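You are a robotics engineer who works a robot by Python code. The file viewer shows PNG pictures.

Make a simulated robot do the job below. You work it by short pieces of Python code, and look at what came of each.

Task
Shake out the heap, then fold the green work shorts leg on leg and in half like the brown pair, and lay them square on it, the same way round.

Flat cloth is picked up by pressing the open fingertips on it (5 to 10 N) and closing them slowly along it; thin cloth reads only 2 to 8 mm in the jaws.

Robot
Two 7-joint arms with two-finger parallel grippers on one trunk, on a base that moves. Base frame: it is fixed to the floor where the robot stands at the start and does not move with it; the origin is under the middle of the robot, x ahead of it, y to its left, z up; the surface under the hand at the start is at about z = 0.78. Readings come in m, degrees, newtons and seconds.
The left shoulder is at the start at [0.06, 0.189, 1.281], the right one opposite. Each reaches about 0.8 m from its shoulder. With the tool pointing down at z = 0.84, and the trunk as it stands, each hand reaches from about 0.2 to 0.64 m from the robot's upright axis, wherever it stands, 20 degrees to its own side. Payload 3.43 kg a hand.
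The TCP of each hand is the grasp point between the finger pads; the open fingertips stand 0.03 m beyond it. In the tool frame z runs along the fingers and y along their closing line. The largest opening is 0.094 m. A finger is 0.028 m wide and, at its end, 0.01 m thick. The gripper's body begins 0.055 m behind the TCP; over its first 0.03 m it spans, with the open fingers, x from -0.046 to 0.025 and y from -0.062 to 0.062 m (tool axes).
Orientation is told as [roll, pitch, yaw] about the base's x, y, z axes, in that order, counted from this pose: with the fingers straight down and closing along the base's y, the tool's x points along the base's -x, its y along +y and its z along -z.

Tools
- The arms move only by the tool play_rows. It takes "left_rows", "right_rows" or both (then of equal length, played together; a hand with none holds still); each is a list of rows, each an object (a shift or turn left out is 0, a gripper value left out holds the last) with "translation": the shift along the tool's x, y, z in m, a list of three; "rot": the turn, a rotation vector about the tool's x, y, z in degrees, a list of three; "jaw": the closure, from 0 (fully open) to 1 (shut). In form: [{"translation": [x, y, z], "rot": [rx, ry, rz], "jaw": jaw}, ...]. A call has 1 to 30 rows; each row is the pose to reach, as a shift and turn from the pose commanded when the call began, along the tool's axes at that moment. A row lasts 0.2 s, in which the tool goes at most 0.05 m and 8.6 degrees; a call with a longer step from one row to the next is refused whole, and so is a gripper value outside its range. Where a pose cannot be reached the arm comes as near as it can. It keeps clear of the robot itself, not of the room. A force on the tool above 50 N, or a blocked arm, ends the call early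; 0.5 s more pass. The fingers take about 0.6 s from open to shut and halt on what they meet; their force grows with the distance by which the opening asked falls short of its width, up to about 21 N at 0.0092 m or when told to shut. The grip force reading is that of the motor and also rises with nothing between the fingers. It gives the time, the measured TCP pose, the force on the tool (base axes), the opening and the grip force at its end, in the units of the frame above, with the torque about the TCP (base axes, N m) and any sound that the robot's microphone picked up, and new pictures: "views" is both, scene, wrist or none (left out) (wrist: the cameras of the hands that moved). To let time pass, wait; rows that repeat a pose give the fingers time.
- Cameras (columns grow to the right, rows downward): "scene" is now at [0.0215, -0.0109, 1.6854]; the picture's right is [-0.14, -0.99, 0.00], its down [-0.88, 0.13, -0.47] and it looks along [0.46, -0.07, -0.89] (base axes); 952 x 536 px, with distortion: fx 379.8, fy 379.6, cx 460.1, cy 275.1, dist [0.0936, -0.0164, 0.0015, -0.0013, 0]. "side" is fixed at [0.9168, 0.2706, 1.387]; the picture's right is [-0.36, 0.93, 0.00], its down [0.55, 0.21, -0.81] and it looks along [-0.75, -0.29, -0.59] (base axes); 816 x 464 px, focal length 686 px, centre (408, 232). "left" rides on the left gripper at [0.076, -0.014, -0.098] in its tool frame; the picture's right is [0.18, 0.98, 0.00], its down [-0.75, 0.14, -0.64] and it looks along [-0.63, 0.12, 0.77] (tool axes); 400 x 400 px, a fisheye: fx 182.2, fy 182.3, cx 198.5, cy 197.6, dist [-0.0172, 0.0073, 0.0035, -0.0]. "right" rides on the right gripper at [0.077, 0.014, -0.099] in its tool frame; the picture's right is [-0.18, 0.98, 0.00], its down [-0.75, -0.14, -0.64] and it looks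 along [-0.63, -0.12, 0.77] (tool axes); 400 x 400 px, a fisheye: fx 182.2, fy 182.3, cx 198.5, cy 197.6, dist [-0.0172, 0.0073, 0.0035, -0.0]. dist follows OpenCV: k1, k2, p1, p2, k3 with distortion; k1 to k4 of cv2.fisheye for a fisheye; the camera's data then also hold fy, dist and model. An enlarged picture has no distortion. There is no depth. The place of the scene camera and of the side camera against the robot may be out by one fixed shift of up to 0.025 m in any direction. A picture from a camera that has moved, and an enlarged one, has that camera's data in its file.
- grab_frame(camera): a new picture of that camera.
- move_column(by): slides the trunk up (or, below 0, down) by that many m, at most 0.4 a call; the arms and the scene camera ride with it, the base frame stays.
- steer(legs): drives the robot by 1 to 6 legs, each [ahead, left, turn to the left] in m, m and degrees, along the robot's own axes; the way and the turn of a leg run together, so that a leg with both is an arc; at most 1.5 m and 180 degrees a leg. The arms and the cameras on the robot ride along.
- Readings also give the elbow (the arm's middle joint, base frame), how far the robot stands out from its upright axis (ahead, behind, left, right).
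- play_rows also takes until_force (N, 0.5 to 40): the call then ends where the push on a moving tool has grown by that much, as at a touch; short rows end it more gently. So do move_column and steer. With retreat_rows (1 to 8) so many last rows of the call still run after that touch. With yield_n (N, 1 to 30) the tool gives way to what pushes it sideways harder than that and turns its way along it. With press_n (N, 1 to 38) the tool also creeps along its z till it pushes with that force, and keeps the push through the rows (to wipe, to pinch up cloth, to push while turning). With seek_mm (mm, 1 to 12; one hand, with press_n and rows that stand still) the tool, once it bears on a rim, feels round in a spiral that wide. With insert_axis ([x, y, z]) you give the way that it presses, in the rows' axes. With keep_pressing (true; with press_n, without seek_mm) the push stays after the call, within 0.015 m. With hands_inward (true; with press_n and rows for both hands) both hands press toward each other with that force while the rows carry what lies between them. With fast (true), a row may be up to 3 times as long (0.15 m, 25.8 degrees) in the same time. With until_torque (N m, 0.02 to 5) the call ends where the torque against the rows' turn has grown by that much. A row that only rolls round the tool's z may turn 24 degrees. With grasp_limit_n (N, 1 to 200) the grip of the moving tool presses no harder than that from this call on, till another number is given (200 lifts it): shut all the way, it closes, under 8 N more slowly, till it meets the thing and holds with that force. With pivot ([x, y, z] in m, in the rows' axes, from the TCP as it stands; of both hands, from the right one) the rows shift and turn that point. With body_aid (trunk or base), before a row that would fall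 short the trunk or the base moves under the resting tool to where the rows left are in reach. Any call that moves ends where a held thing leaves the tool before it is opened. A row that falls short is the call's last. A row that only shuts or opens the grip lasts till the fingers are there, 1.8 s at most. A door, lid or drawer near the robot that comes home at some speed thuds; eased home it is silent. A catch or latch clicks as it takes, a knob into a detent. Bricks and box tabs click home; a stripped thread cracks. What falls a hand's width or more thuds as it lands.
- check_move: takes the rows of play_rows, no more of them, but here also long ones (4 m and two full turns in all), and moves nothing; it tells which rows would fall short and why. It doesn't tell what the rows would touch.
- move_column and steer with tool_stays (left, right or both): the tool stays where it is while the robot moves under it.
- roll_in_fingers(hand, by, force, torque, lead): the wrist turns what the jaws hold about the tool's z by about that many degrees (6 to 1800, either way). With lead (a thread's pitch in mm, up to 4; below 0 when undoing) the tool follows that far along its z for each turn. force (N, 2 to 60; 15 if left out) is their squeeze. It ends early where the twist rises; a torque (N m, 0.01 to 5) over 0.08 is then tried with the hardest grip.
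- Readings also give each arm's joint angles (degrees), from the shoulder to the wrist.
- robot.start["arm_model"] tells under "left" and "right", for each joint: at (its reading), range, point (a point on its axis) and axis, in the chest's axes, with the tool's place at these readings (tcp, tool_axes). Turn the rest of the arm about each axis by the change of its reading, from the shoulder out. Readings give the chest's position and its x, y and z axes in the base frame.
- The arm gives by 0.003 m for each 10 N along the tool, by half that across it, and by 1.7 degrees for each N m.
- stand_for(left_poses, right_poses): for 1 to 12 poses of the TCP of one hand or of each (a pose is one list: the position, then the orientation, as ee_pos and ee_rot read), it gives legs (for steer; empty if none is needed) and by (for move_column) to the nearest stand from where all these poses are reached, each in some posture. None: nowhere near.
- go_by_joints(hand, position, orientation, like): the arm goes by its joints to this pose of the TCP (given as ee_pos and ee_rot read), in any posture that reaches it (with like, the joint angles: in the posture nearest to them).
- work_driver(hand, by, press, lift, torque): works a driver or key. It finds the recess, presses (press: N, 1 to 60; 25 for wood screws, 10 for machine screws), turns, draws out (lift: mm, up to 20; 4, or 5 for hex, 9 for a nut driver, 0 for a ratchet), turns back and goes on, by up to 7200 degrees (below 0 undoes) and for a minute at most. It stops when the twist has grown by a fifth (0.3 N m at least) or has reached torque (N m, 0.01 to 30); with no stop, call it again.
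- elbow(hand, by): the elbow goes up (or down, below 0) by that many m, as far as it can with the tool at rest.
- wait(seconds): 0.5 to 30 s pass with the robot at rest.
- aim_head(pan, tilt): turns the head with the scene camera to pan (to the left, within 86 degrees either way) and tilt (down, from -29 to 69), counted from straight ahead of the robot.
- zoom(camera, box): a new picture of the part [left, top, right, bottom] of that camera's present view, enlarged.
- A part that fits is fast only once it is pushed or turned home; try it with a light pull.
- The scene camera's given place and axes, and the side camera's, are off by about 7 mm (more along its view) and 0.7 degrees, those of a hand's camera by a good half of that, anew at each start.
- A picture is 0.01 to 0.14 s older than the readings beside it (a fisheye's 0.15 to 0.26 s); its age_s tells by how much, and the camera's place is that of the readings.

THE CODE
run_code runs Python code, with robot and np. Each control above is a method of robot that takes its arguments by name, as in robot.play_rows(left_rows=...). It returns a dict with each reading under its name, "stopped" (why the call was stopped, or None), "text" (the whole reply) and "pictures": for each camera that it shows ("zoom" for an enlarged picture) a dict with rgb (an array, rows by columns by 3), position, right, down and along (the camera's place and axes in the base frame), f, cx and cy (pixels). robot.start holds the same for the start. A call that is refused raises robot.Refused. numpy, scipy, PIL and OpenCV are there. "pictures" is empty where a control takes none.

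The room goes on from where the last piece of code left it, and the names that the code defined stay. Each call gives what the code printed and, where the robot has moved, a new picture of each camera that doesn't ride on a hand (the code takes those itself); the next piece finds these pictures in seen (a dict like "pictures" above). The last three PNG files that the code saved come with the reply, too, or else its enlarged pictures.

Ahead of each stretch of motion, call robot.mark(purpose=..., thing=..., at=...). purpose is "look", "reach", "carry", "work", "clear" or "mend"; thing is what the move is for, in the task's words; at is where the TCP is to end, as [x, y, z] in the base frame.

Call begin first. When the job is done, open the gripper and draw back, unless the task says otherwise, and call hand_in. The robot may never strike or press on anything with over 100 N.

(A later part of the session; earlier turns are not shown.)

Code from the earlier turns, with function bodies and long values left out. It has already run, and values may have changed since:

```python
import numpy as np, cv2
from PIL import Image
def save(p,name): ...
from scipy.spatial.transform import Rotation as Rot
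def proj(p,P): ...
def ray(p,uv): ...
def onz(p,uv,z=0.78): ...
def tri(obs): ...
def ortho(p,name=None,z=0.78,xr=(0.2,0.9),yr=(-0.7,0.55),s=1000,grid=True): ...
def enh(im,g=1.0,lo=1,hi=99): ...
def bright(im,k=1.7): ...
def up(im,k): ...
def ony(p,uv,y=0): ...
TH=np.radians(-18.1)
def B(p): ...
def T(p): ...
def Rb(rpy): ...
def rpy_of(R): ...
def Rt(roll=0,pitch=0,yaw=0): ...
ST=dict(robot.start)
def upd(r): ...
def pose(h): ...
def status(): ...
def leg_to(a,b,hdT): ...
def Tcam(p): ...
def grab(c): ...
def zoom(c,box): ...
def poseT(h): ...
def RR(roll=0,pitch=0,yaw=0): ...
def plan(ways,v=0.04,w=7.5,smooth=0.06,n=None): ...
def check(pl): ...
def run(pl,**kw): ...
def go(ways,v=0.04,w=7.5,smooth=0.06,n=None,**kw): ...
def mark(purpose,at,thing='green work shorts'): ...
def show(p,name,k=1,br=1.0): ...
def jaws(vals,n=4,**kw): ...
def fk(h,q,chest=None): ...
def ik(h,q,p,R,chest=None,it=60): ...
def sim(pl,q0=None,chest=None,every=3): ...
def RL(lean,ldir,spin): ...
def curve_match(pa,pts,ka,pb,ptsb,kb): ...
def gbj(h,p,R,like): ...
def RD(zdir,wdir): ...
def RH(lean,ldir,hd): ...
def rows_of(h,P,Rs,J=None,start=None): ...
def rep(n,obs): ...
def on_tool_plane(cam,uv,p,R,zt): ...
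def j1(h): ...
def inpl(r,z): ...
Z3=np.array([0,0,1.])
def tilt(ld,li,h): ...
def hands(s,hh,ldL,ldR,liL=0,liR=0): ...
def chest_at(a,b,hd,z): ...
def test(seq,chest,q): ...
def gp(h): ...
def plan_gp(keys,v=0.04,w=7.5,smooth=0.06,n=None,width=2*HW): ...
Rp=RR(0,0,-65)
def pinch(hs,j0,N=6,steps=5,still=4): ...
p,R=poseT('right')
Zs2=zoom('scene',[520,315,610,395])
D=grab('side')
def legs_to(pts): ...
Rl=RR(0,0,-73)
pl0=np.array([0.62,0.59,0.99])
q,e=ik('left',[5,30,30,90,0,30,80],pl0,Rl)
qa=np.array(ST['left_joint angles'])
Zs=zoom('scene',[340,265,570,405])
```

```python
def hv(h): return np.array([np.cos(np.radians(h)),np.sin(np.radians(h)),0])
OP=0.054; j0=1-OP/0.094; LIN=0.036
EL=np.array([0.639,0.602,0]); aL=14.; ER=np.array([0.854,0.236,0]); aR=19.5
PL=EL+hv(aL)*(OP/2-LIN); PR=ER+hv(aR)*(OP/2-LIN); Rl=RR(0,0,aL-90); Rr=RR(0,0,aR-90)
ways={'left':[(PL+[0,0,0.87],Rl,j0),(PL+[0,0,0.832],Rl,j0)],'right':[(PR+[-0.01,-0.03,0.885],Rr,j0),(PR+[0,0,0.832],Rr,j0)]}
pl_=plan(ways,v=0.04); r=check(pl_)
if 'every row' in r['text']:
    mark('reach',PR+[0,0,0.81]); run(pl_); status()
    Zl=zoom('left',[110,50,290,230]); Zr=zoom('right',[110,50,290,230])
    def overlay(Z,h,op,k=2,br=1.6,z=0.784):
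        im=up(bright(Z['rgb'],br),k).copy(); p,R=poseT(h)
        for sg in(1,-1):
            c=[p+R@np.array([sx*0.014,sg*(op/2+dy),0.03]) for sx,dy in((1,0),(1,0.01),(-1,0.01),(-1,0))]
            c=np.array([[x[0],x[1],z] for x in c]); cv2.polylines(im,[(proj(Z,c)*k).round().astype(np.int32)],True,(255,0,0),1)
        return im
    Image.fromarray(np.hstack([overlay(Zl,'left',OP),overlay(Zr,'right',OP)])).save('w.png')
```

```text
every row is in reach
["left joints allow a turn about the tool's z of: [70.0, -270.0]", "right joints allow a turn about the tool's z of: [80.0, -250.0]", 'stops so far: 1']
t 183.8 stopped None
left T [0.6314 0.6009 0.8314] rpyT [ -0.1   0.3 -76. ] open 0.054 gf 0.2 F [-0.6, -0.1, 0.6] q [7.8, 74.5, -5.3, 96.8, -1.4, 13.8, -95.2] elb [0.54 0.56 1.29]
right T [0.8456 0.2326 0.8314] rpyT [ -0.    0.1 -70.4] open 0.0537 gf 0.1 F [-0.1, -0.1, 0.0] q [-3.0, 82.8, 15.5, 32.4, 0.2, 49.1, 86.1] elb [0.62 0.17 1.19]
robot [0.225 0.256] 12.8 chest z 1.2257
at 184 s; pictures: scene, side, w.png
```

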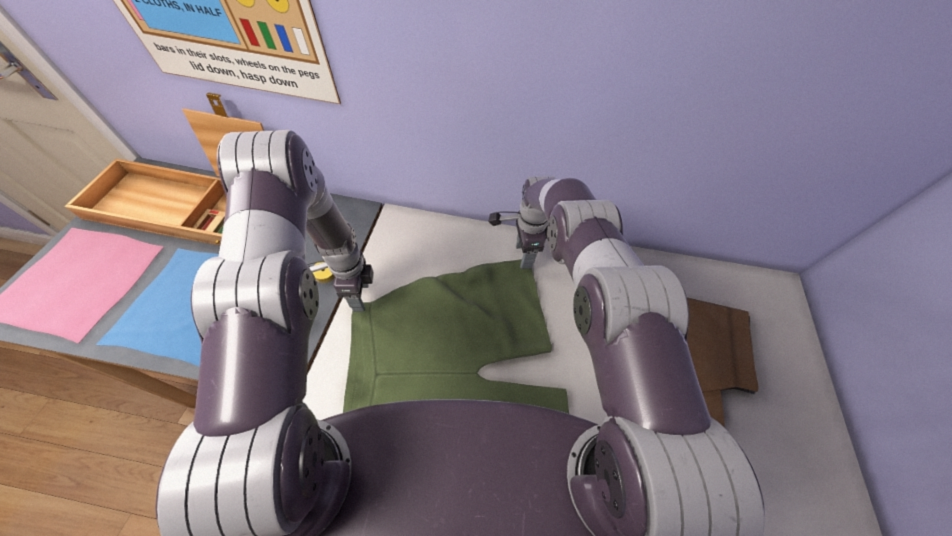

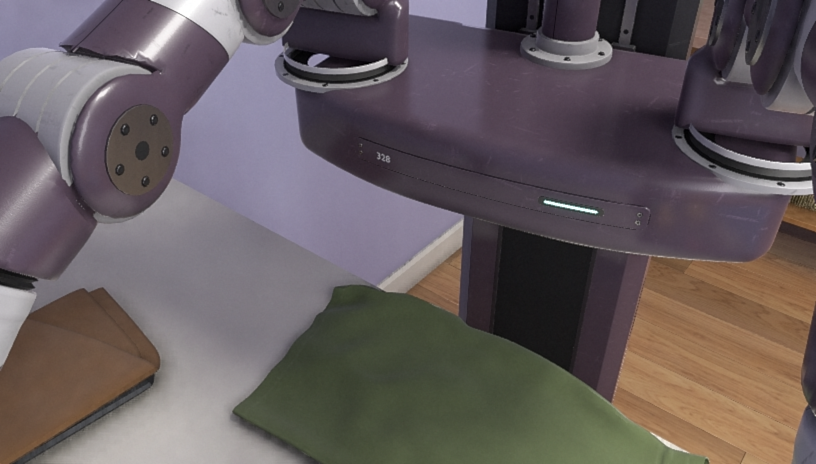

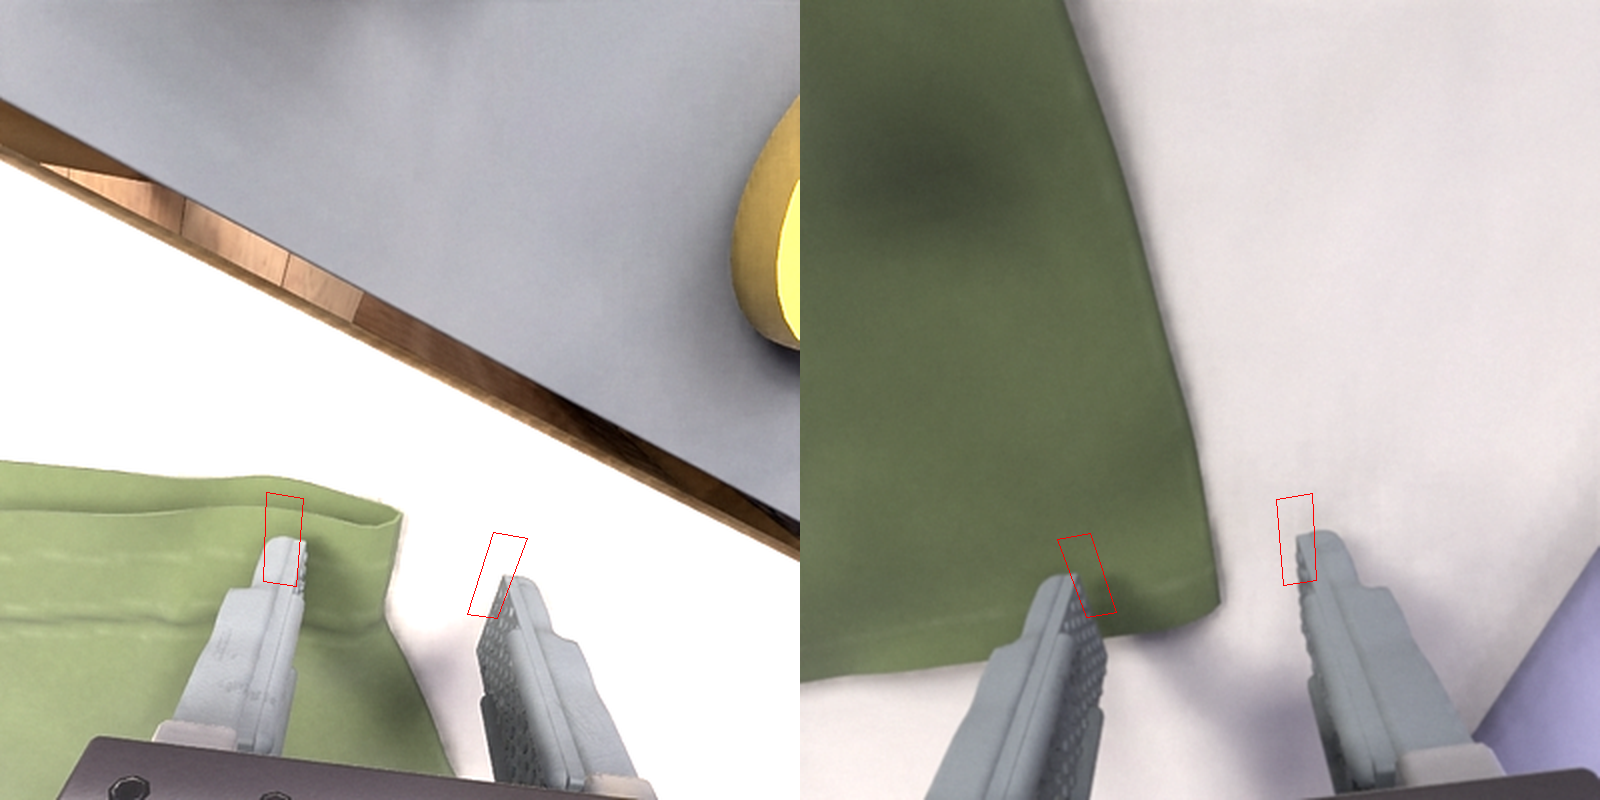

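```python
pL,_=poseT('left'); pR,_=poseT('right')
PL=pL-0.007*hv(aL)+0.006*hv(aL-90); PR=pR-0.003*hv(aR)-0.003*hv(aR-90); PL[2]=0; PR[2]=0
go({'left':[(PL+[0,0,0.822],Rl,j0),(PL+[0,0,0.812],Rl,j0)],'right':[(PR+[0,0,0.822],Rr,j0),(PR+[0,0,0.812],Rr,j0)]},v=0.008); status()
def pinch2(sh,j0,N=8,steps=8,still=5,tail=3):
    """sh: {hand: shift of the TCP along its y while closing}"""
    rows={}
    for h,s in sh.items():
        rows[h+'_rows']=[{'jaw':float(j0)}]*still+[{'translation':[0,float(s*min(1,(i+1)/steps*1.1)),0],'jaw':float(j0+(1-j0)*(i+1)/steps)} for i in range(steps)]+[{'translation':[0,float(s),0],'jaw':1.0}]*tail
    return upd(robot.play_rows(**rows,press_n=N))
r=pinch2({'left':-0.022,'right':-0.022},j0); status()
Zl=zoom('left',[130,90,270,230]); Zr=zoom('right',[130,90,270,230])
Image.fromarray(up(bright(np.hstack([Zl['rgb'],Zr['rgb']]),1.6),2)).save('w.png')
```

```text
["left joints allow a turn about the tool's z of: [70.0, -270.0]", "right joints allow a turn about the tool's z of: [80.0, -260.0]", 'stops so far: 1']
t 185.5 stopped None
left T [0.6266 0.5933 0.8131] rpyT [  0.1  -0.2 -76. ] open 0.054 gf 0.0 F [0.2, -0.5, 2.4] q [7.4, 76.7, -4.3, 95.8, 1.3, 11.5, -97.3] elb [0.54 0.56 1.28]
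right T [0.842  0.2351 0.8124] rpyT [ -0.    0.1 -70.4] open 0.0537 gf 0.1 F [-0.1, -0.2, 0.1] q [-3.3, 86.8, 14.1, 30.1, 0.2, 48.9, 86.4] elb [0.62 0.17 1.17]
robot [0.225 0.256] 12.8 chest z 1.2257
t 193.7 stopped None
left T [0.6063 0.5881 0.8122] rpyT [  0.3  -0.2 -76. ] open 0.0036 gf 20.8 F [1.1, -1.2, 8.4] q [7.7, 74.8, -2.2, 99.9, 2.2, 7.1, -98.7] elb [0.54 0.56 1.28]
right T [0.8226 0.2287 0.8098] rpyT [  0.3  -0.2 -70.6] open 0.0087 gf 3.6 F [1.6, -0.8, 8.1] q [-3.4, 79.3, 21.2, 37.0, -0.3, 42.1, 87.0] elb [0.62 0.17 1.19]
robot [0.225 0.256] 12.8 chest z 1.2255
at 194 s; pictures: scene, side, w.png
```

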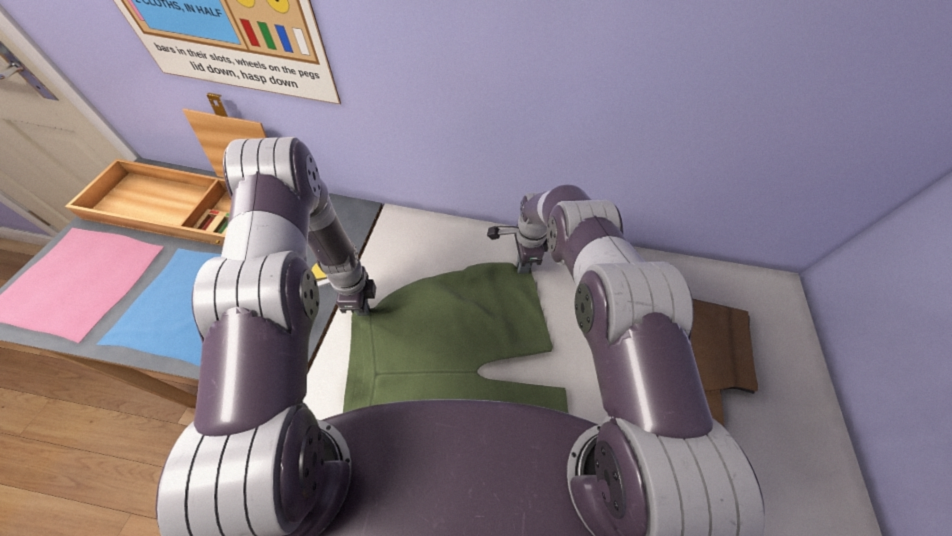

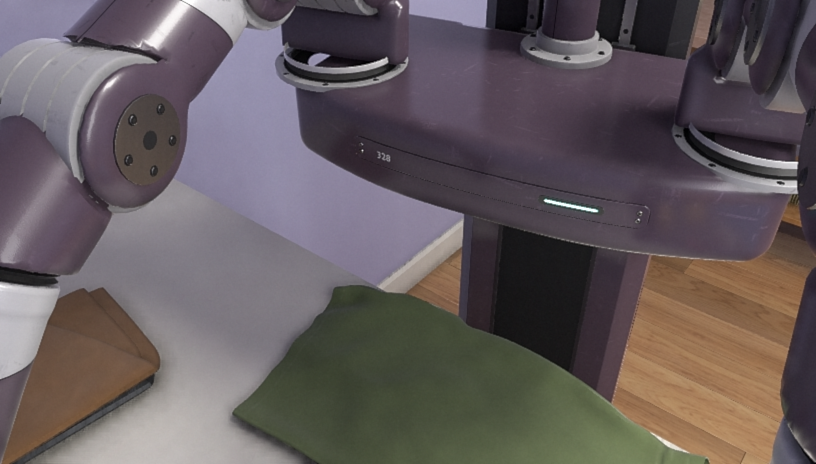

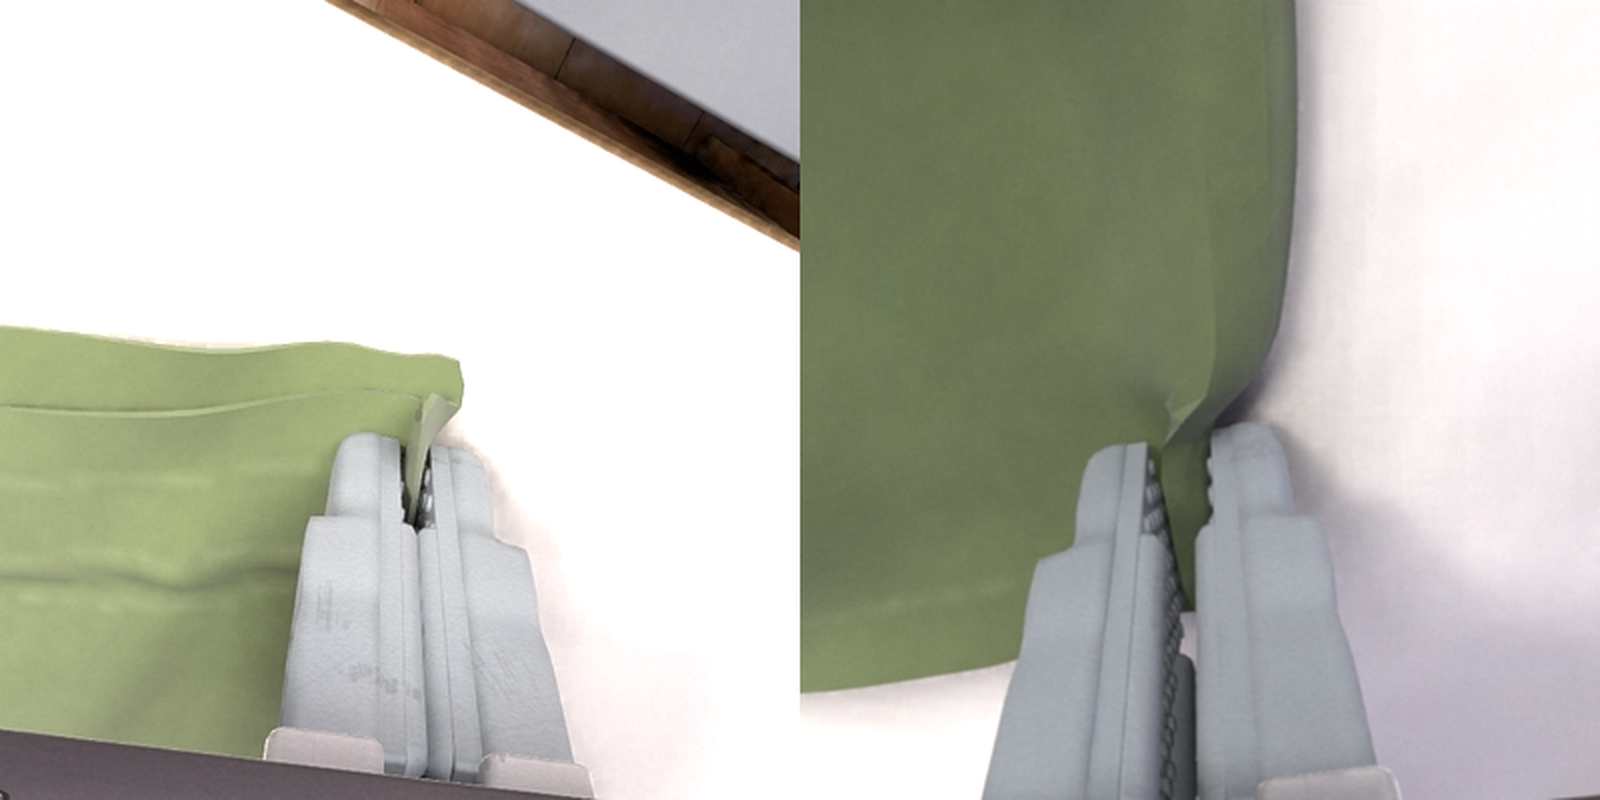

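```python
S0=np.array([0.475,0.505,0.78]); dS=np.array([0.228,-0.974,0]); nS=np.array([0.974,0.228,0])
def sp(lat,al,hh): return S0+lat*nS+al*dS+hh*Z3
def tipR(tip,R): return (tip-0.03*R[:,2],R,1.0)
def tip(h):
    p,R=poseT(h); return p+0.03*R[:,2]
def coords(X): X=np.asarray(X)-S0; return np.array([X@nS,X@dS,X[2]])
print(coords(tip('left')).round(3),coords(tip('right')).round(3))
R1=RR(0,0,-77); R2=RR(0,0,-73)
ways={'left':[tipR(sp(0.138,-0.051,0.04),Rl),tipR(sp(0.105,-0.05,0.09),R1),tipR(sp(0.055,-0.048,0.12),R1)],
      'right':[tipR(sp(0.258,0.352,0.075),Rr),tipR(sp(0.19,0.36,0.175),R2),tipR(sp(0.075,0.366,0.235),R1)]}
pl_=plan(ways,v=0.03,smooth=0.05); print(np.linalg.norm(pl_['left'][0]-pl_['right'][0],axis=1).round(3)); sim(pl_,every=4); r=check(pl_)
if 'every row' in r['text']:
    mark('work',sp(-0.256,0.386,0.04)); run(pl_); status()
    Wl=grab('left'); Wr=grab('right'); Image.fromarray(up(bright(np.hstack([Wl['rgb'],Wr['rgb']]),1.3),2)).save('w.png')
```

```text
[ 0.147 -0.051  0.002] [ 0.276  0.348 -0.   ]
[0.42  0.421 0.422 0.422 0.423 0.425 0.427 0.427 0.427 0.428 0.429 0.43 ]
left 0 [  8.  74.  -2. 101.   2.   8. -98.] err 0.000 dq 1 elb [0.54 0.56 1.29]
left 4 [  8.  63.  -2. 112.   0.   7. -97.] err 0.000 dq 3 elb [0.52 0.56 1.34]
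left 8 [  9.  54.   0. 123.   0.   3. -98.] err 0.000 dq 3 elb [0.5  0.55 1.39]
left 11 [  9.  49.   1. 130.   0.  -0. -99.] err 0.000 dq 1 elb [0.49 0.55 1.41]
right 0 [-3. 76. 23. 39. -0. 42. 87.] err 0.000 dq 4 elb [0.62 0.17 1.21]
right 4 [-3. 45. 35. 62. -0. 37. 87.] err 0.000 dq 7 elb [0.59 0.16 1.33]
right 8 [-2. 18. 43. 86. -0. 33. 90.] err 0.000 dq 7 elb [0.52 0.14 1.42]
right 11 [ -2.   2.  46. 101.  -0.  31.  92.] err 0.000 dq 3 elb [0.47 0.12 1.46]
every row is in reach
["left joints allow a turn about the tool's z of: [230.0, -360.0]", "right joints allow a turn about the tool's z of: [80.0, -260.0]", 'stops so far: 1']
t 197.3 stopped None
left T [0.5158 0.5643 0.9278] rpyT [ -0.3  -0.1 -77.1] open 0.0036 gf 20.9 F [0.0, -0.6, -0.3] q [9.3, 47.8, 3.6, 129.5, -2.1, -0.6, -97.0] elb [0.49 0.55 1.4 ]
right T [0.6309 0.1652 1.0422] rpyT [ -0.4   0.2 -77. ] open 0.0027 gf 16.2 F [0.1, 0.2, -0.8] q [-1.7, 3.3, 44.5, 102.5, 0.4, 30.0, 91.2] elb [0.47 0.12 1.47]
robot [0.225 0.256] 12.8 chest z 1.2255
at 198 s; pictures: scene, side, w.png
```

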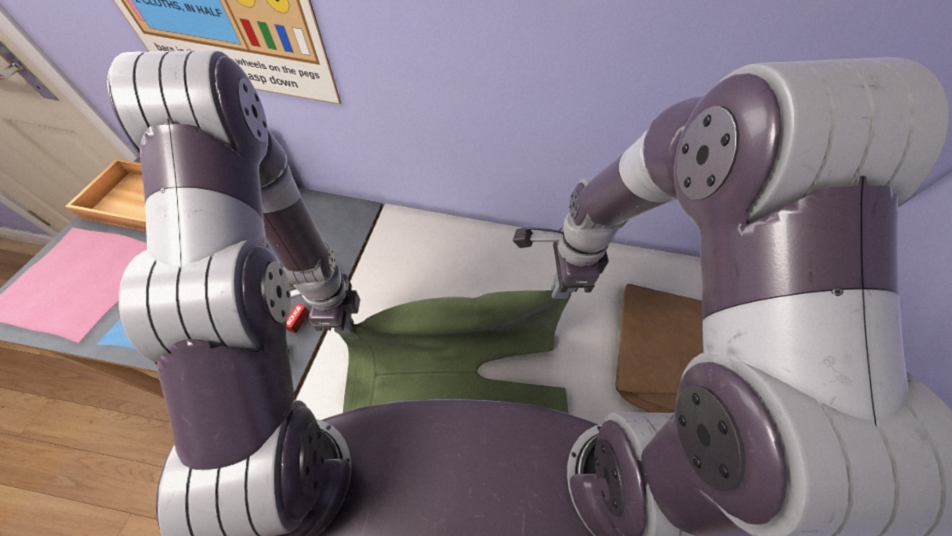

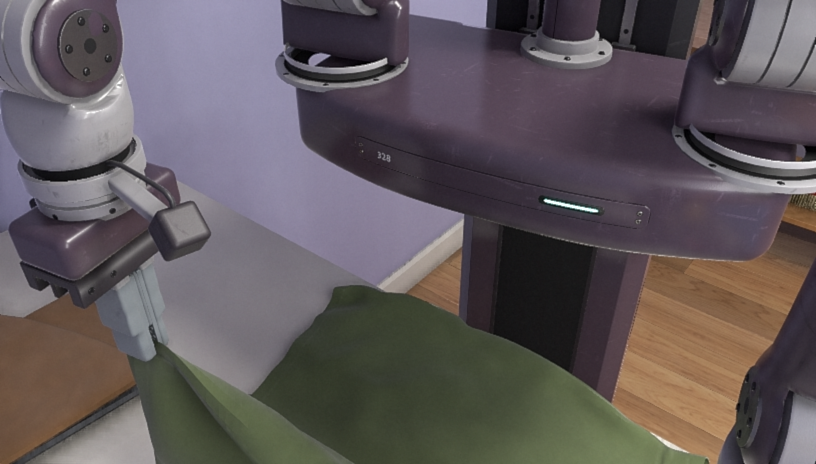

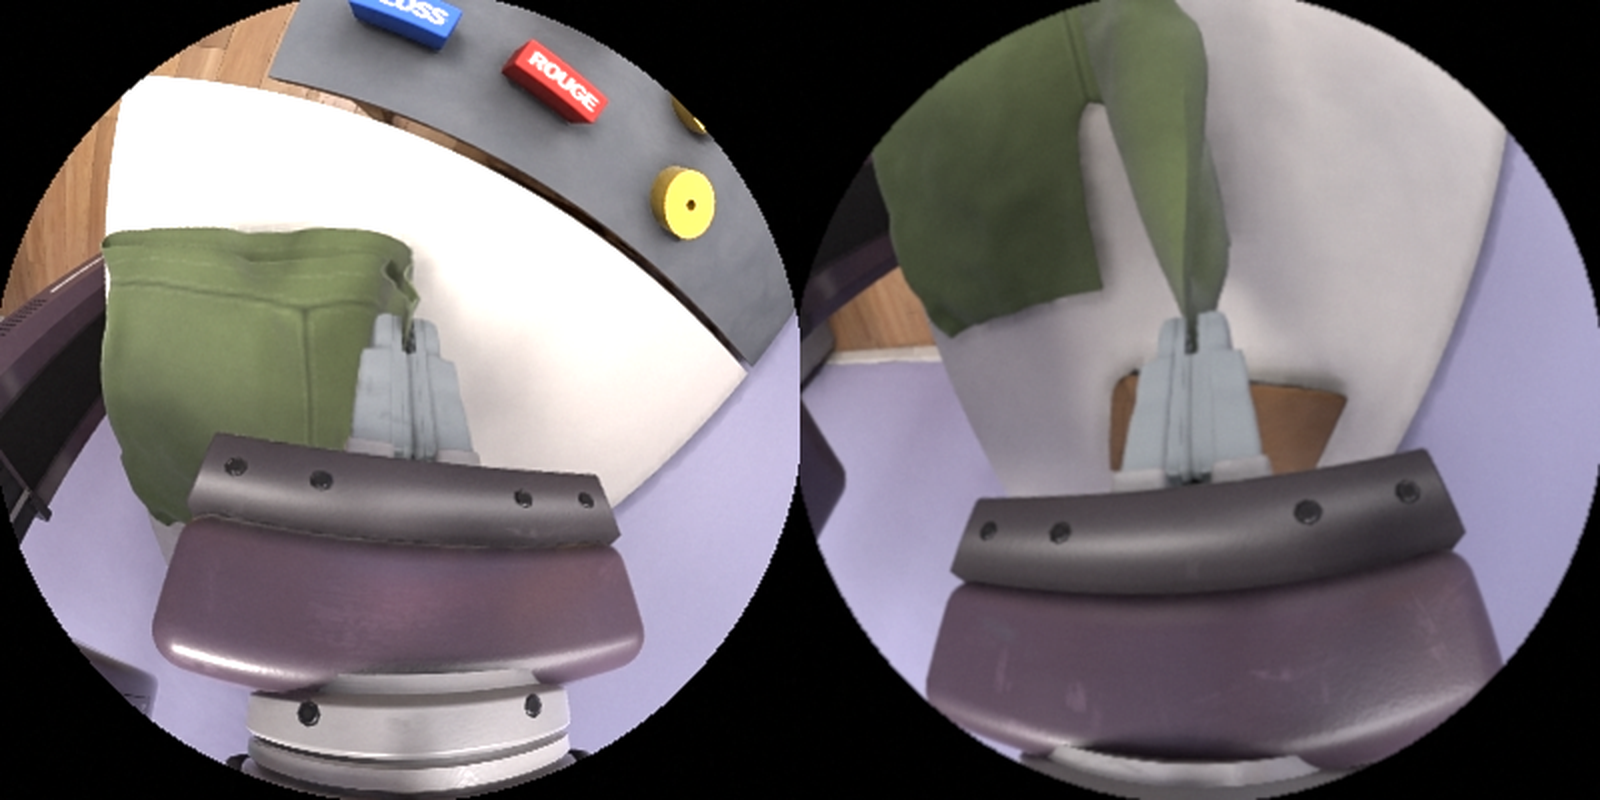

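```python
r=upd(robot.steer(legs=[[-0.11,0,0]])); status()
r=upd(robot.steer(legs=[[-0.215,0,0]],tool_stays='both')); status()
print(coords(tip('left')).round(3),coords(tip('right')).round(3))
Zs=zoom('scene',[320,150,640,380]); show(Zs,'zs.png',1.5,1.5); ortho(Zs,'o.png',z=0.786,xr=(0.2,0.65),yr=(-0.05,0.68),s=1800)
```

```text
t 199.1 stopped None
left T [0.4074 0.54   0.9267] rpyT [ -0.5  -0.1 -77.1] open 0.0036 gf 20.8 F [0.8, -0.7, -0.1] q [9.3, 47.9, 3.6, 129.3, -2.1, -0.5, -97.0] elb [0.38 0.53 1.4 ]
right T [0.5223 0.1409 1.0408] rpyT [ -0.6   0.2 -77. ] open 0.0027 gf 16.5 F [0.2, 0.1, -0.7] q [-1.8, 3.3, 44.5, 102.5, 0.4, 30.1, 91.2] elb [0.36 0.1  1.47]
robot [0.112 0.233] 12.9 chest z 1.2254
t 203.6 stopped None
left T [0.408  0.5399 0.9277] rpyT [ -0.3   0.2 -77. ] open 0.0036 gf 20.8 F [-0.1, -0.9, 0.4] q [5.5, 67.4, -7.9, 86.0, -0.5, 34.7, -94.9] elb [0.23 0.48 1.34]
right T [0.5224 0.1405 1.0422] rpyT [ -0.4   0.2 -77. ] open 0.0027 gf 15.8 F [-0.1, 0.4, -0.8] q [-1.1, 41.4, 24.6, 59.7, 0.3, 54.5, 90.6] elb [0.29 0.08 1.38]
robot [-0.068  0.186] 12.9 chest z 1.2257
[-0.057 -0.049  0.118] [-0.037  0.366  0.232]
at 204 s; pictures: scene, side, zs.png, o.png
```

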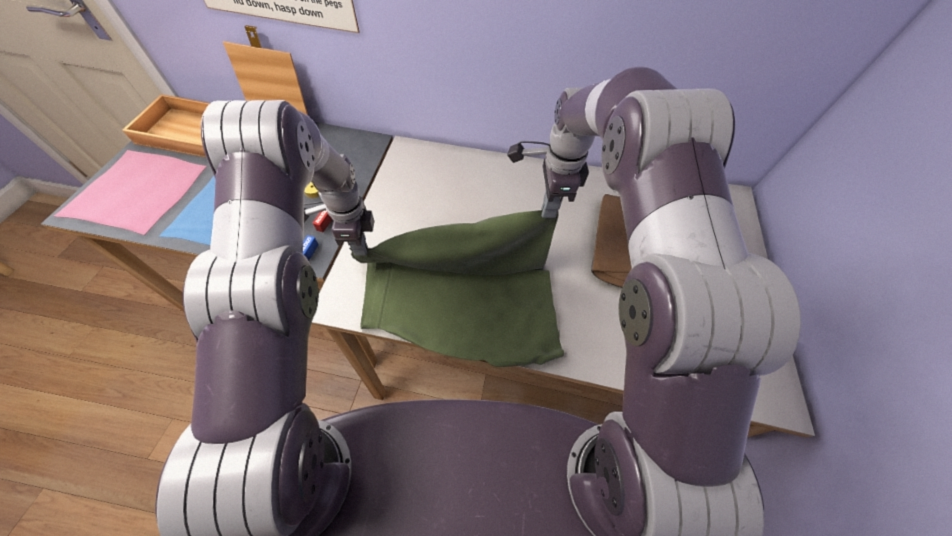

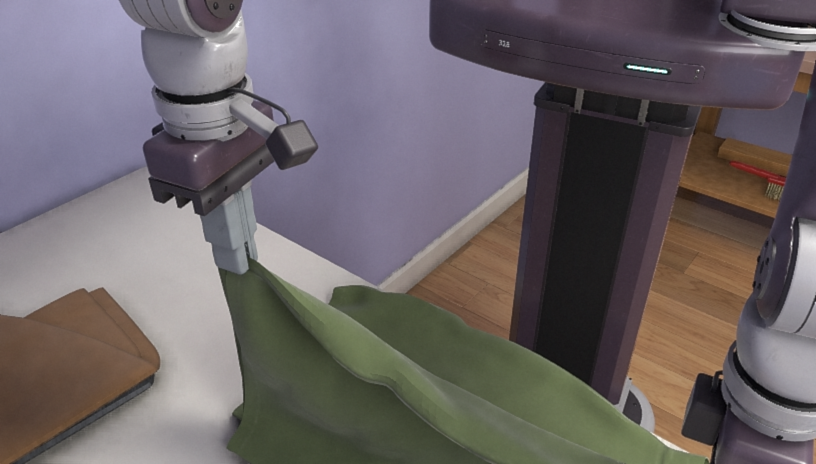

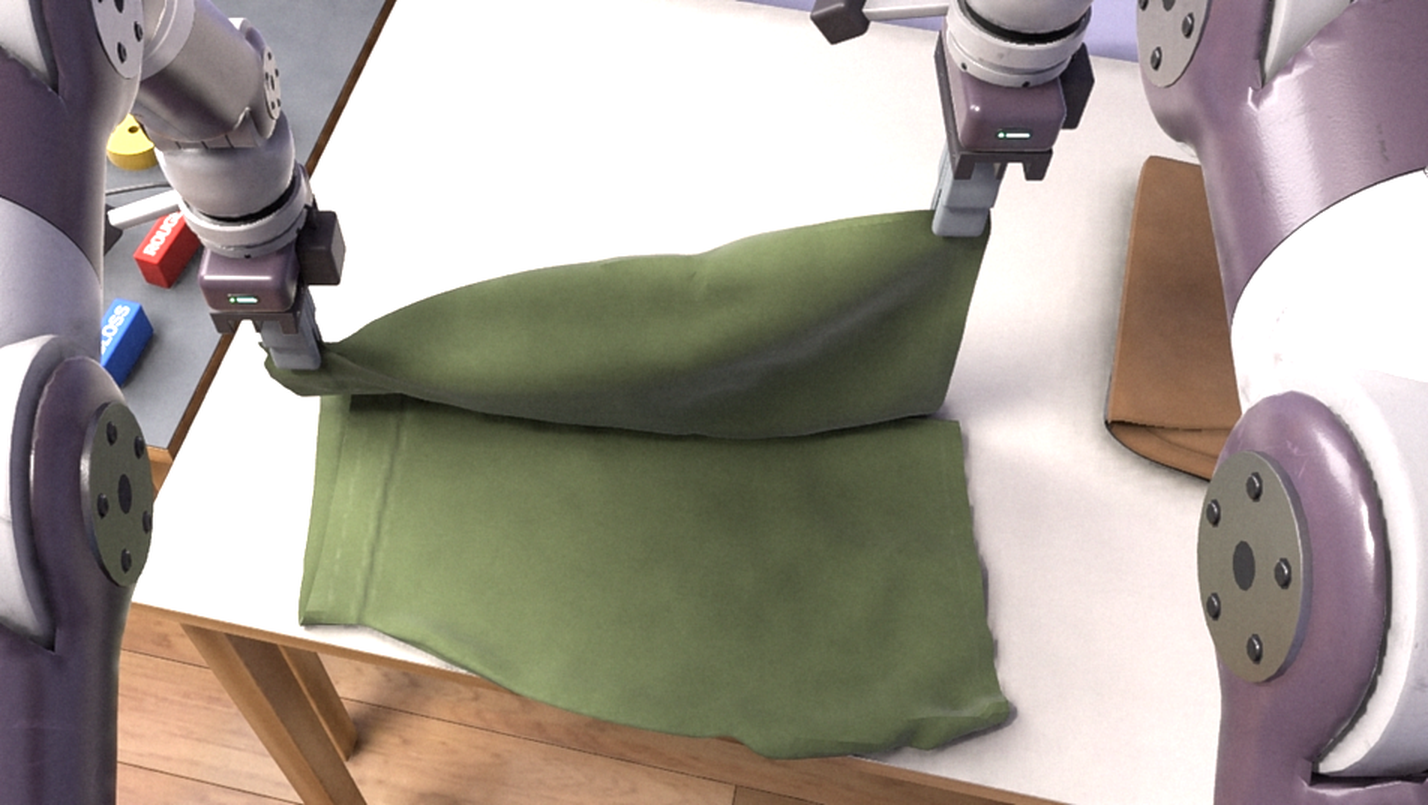

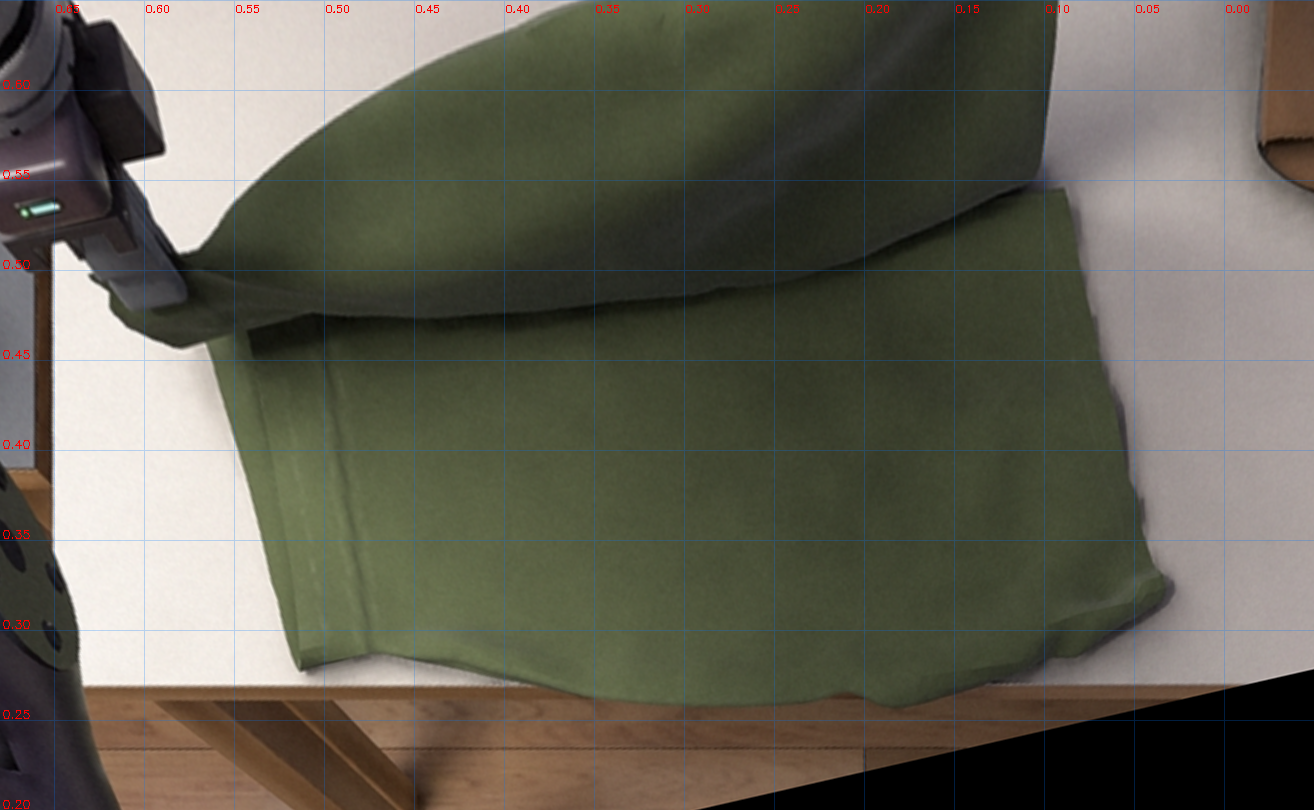

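```python
def inplane(h,tipP,lean,spin):
    s=j1(h); hd=np.degrees(np.arctan2(tipP[1]-s[1],tipP[0]-s[0])); R=RL(lean,hd,spin); return (tipP-0.03*R[:,2],R,1.0)
TL=sp(-0.156,-0.029,0.028); TR=sp(-0.256,0.388,0.028); print(TL,TR)
ways={'left':[inplane('left',sp(-0.095,-0.041,0.095),18,-77),inplane('left',sp(-0.135,-0.034,0.06),36,-77),inplane('left',TL,50,-77)],
      'right':[inplane('right',sp(-0.125,0.376,0.178),18,-78),inplane('right',sp(-0.205,0.384,0.098),36,-80),inplane('right',TR,50,-82)]}
pl_=plan(ways,v=0.03,w=6,smooth=0.05); print(np.linalg.norm(pl_['left'][0]-pl_['right'][0],axis=1).round(3)); sim(pl_,every=2); r=check(pl_)
```

```text
[0.316444 0.497678 0.808   ] [0.31412 0.06872 0.808  ]
[0.43  0.428 0.426 0.426 0.425 0.424 0.423 0.424 0.424 0.424 0.426 0.426]
left 0 [  5.  66.  -7.  89.  -0.  29. -95.] err 0.000 dq 5 elb [0.23 0.48 1.34]
left 2 [  5.  60.  -1. 103.  -0.   7. -95.] err 0.000 dq 11 elb [0.23 0.48 1.36]
left 4 [  5.  58.   4. 112.  -0. -15. -95.] err 0.000 dq 11 elb [0.23 0.48 1.35]
left 6 [  5.  60.  10. 117.  -0. -37. -94.] err 0.000 dq 11 elb [0.23 0.48 1.33]
left 8 [  4.  65.  16. 118.  -0. -57. -94.] err 0.000 dq 10 elb [0.24 0.48 1.28]
left 10 [  4.  73.  21. 114.  -0. -75. -94.] err 0.000 dq 9 elb [0.24 0.48 1.23]
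left 11 [  4.  75.  22. 112.   0. -80. -94.] err 0.000 dq 4 elb [0.24 0.48 1.21]
right 0 [-1. 37. 28. 64.  0. 48. 91.] err 0.000 dq 6 elb [0.28 0.08 1.39]
right 2 [-0. 22. 42. 82. -0. 22. 91.] err 0.000 dq 13 elb [0.25 0.07 1.41]
right 4 [ 0. 14. 54. 94. -0. -3. 91.] err 0.000 dq 12 elb [0.23 0.06 1.41]
right 6 [  1.  13.  66.  98.   0. -28.  91.] err 0.000 dq 12 elb [0.23 0.06 1.38]
right 8 [  2.  20.  79.  95.   0. -52.  91.] err 0.000 dq 12 elb [0.23 0.06 1.32]
right 10 [  2.  35.  90.  80.   0. -72.  92.] err 0.000 dq 10 elb [0.23 0.05 1.24]
right 11 [  3.  40.  92.  75.   0. -77.  92.] err 0.000 dq 5 elb [0.23 0.05 1.22]
every row is in reach
at 204 s; pictures: scene, side
```

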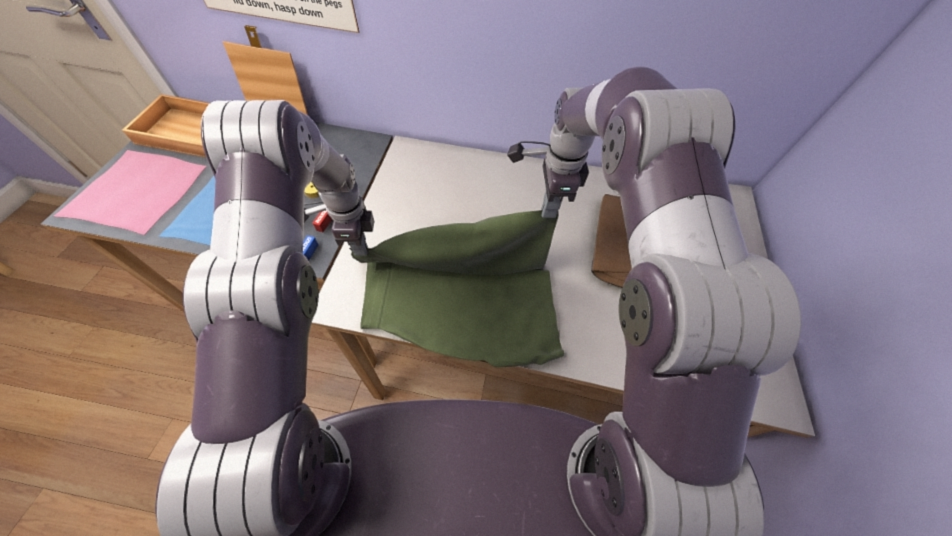

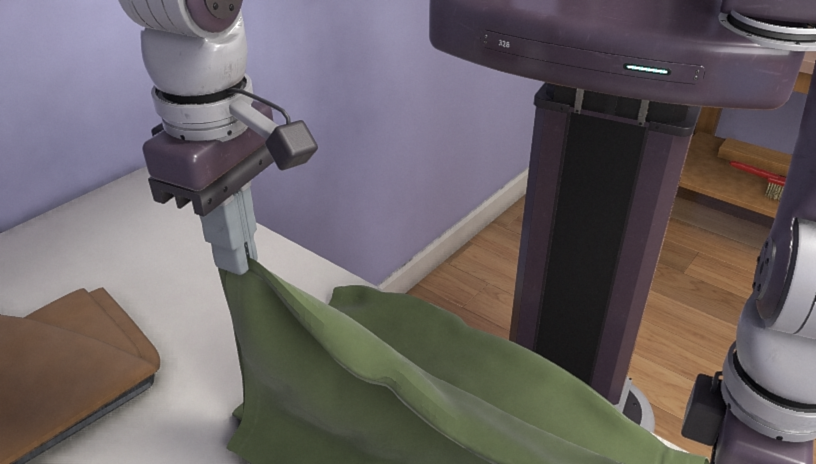

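```python
mark('work',TR); run(pl_); status()
print(coords(tip('left')).round(3),coords(tip('right')).round(3))
Zs=zoom('scene',[320,200,640,400]); show(Zs,'zs.png',1.5,1.5); ortho(Zs,'o.png',z=0.792,xr=(0.2,0.65),yr=(-0.05,0.68),s=1800)
Wl=grab('left'); Wr=grab('right'); Image.fromarray(up(bright(np.hstack([Wl['rgb'],Wr['rgb']]),1.3),2)).save('w.png')
```

```text
["left joints allow a turn about the tool's z of: [70.0, -260.0]", "right joints allow a turn about the tool's z of: [80.0, -260.0]", 'stops so far: 1']
t 207.4 stopped None
left T [0.2947 0.4908 0.8274] rpyT [ 50.    3.  -75.7] open 0.0036 gf 21.3 F [0.6, -0.2, 0.5] q [3.8, 72.2, 27.1, 109.5, 0.2, -78.9, -93.8] elb [0.24 0.47 1.21]
right T [0.2929 0.0651 0.8258] rpyT [ 49.8   1.7 -81.1] open 0.0027 gf 16.1 F [-0.1, 0.0, -0.2] q [3.2, 45.5, 83.5, 81.7, -0.6, -80.5, 91.8] elb [0.24 0.05 1.21]
robot [-0.068  0.186] 12.9 chest z 1.2242
[-0.156 -0.029  0.028] [-0.255  0.388  0.026]
at 207 s; pictures: scene, side, zs.png, o.png, w.png
```

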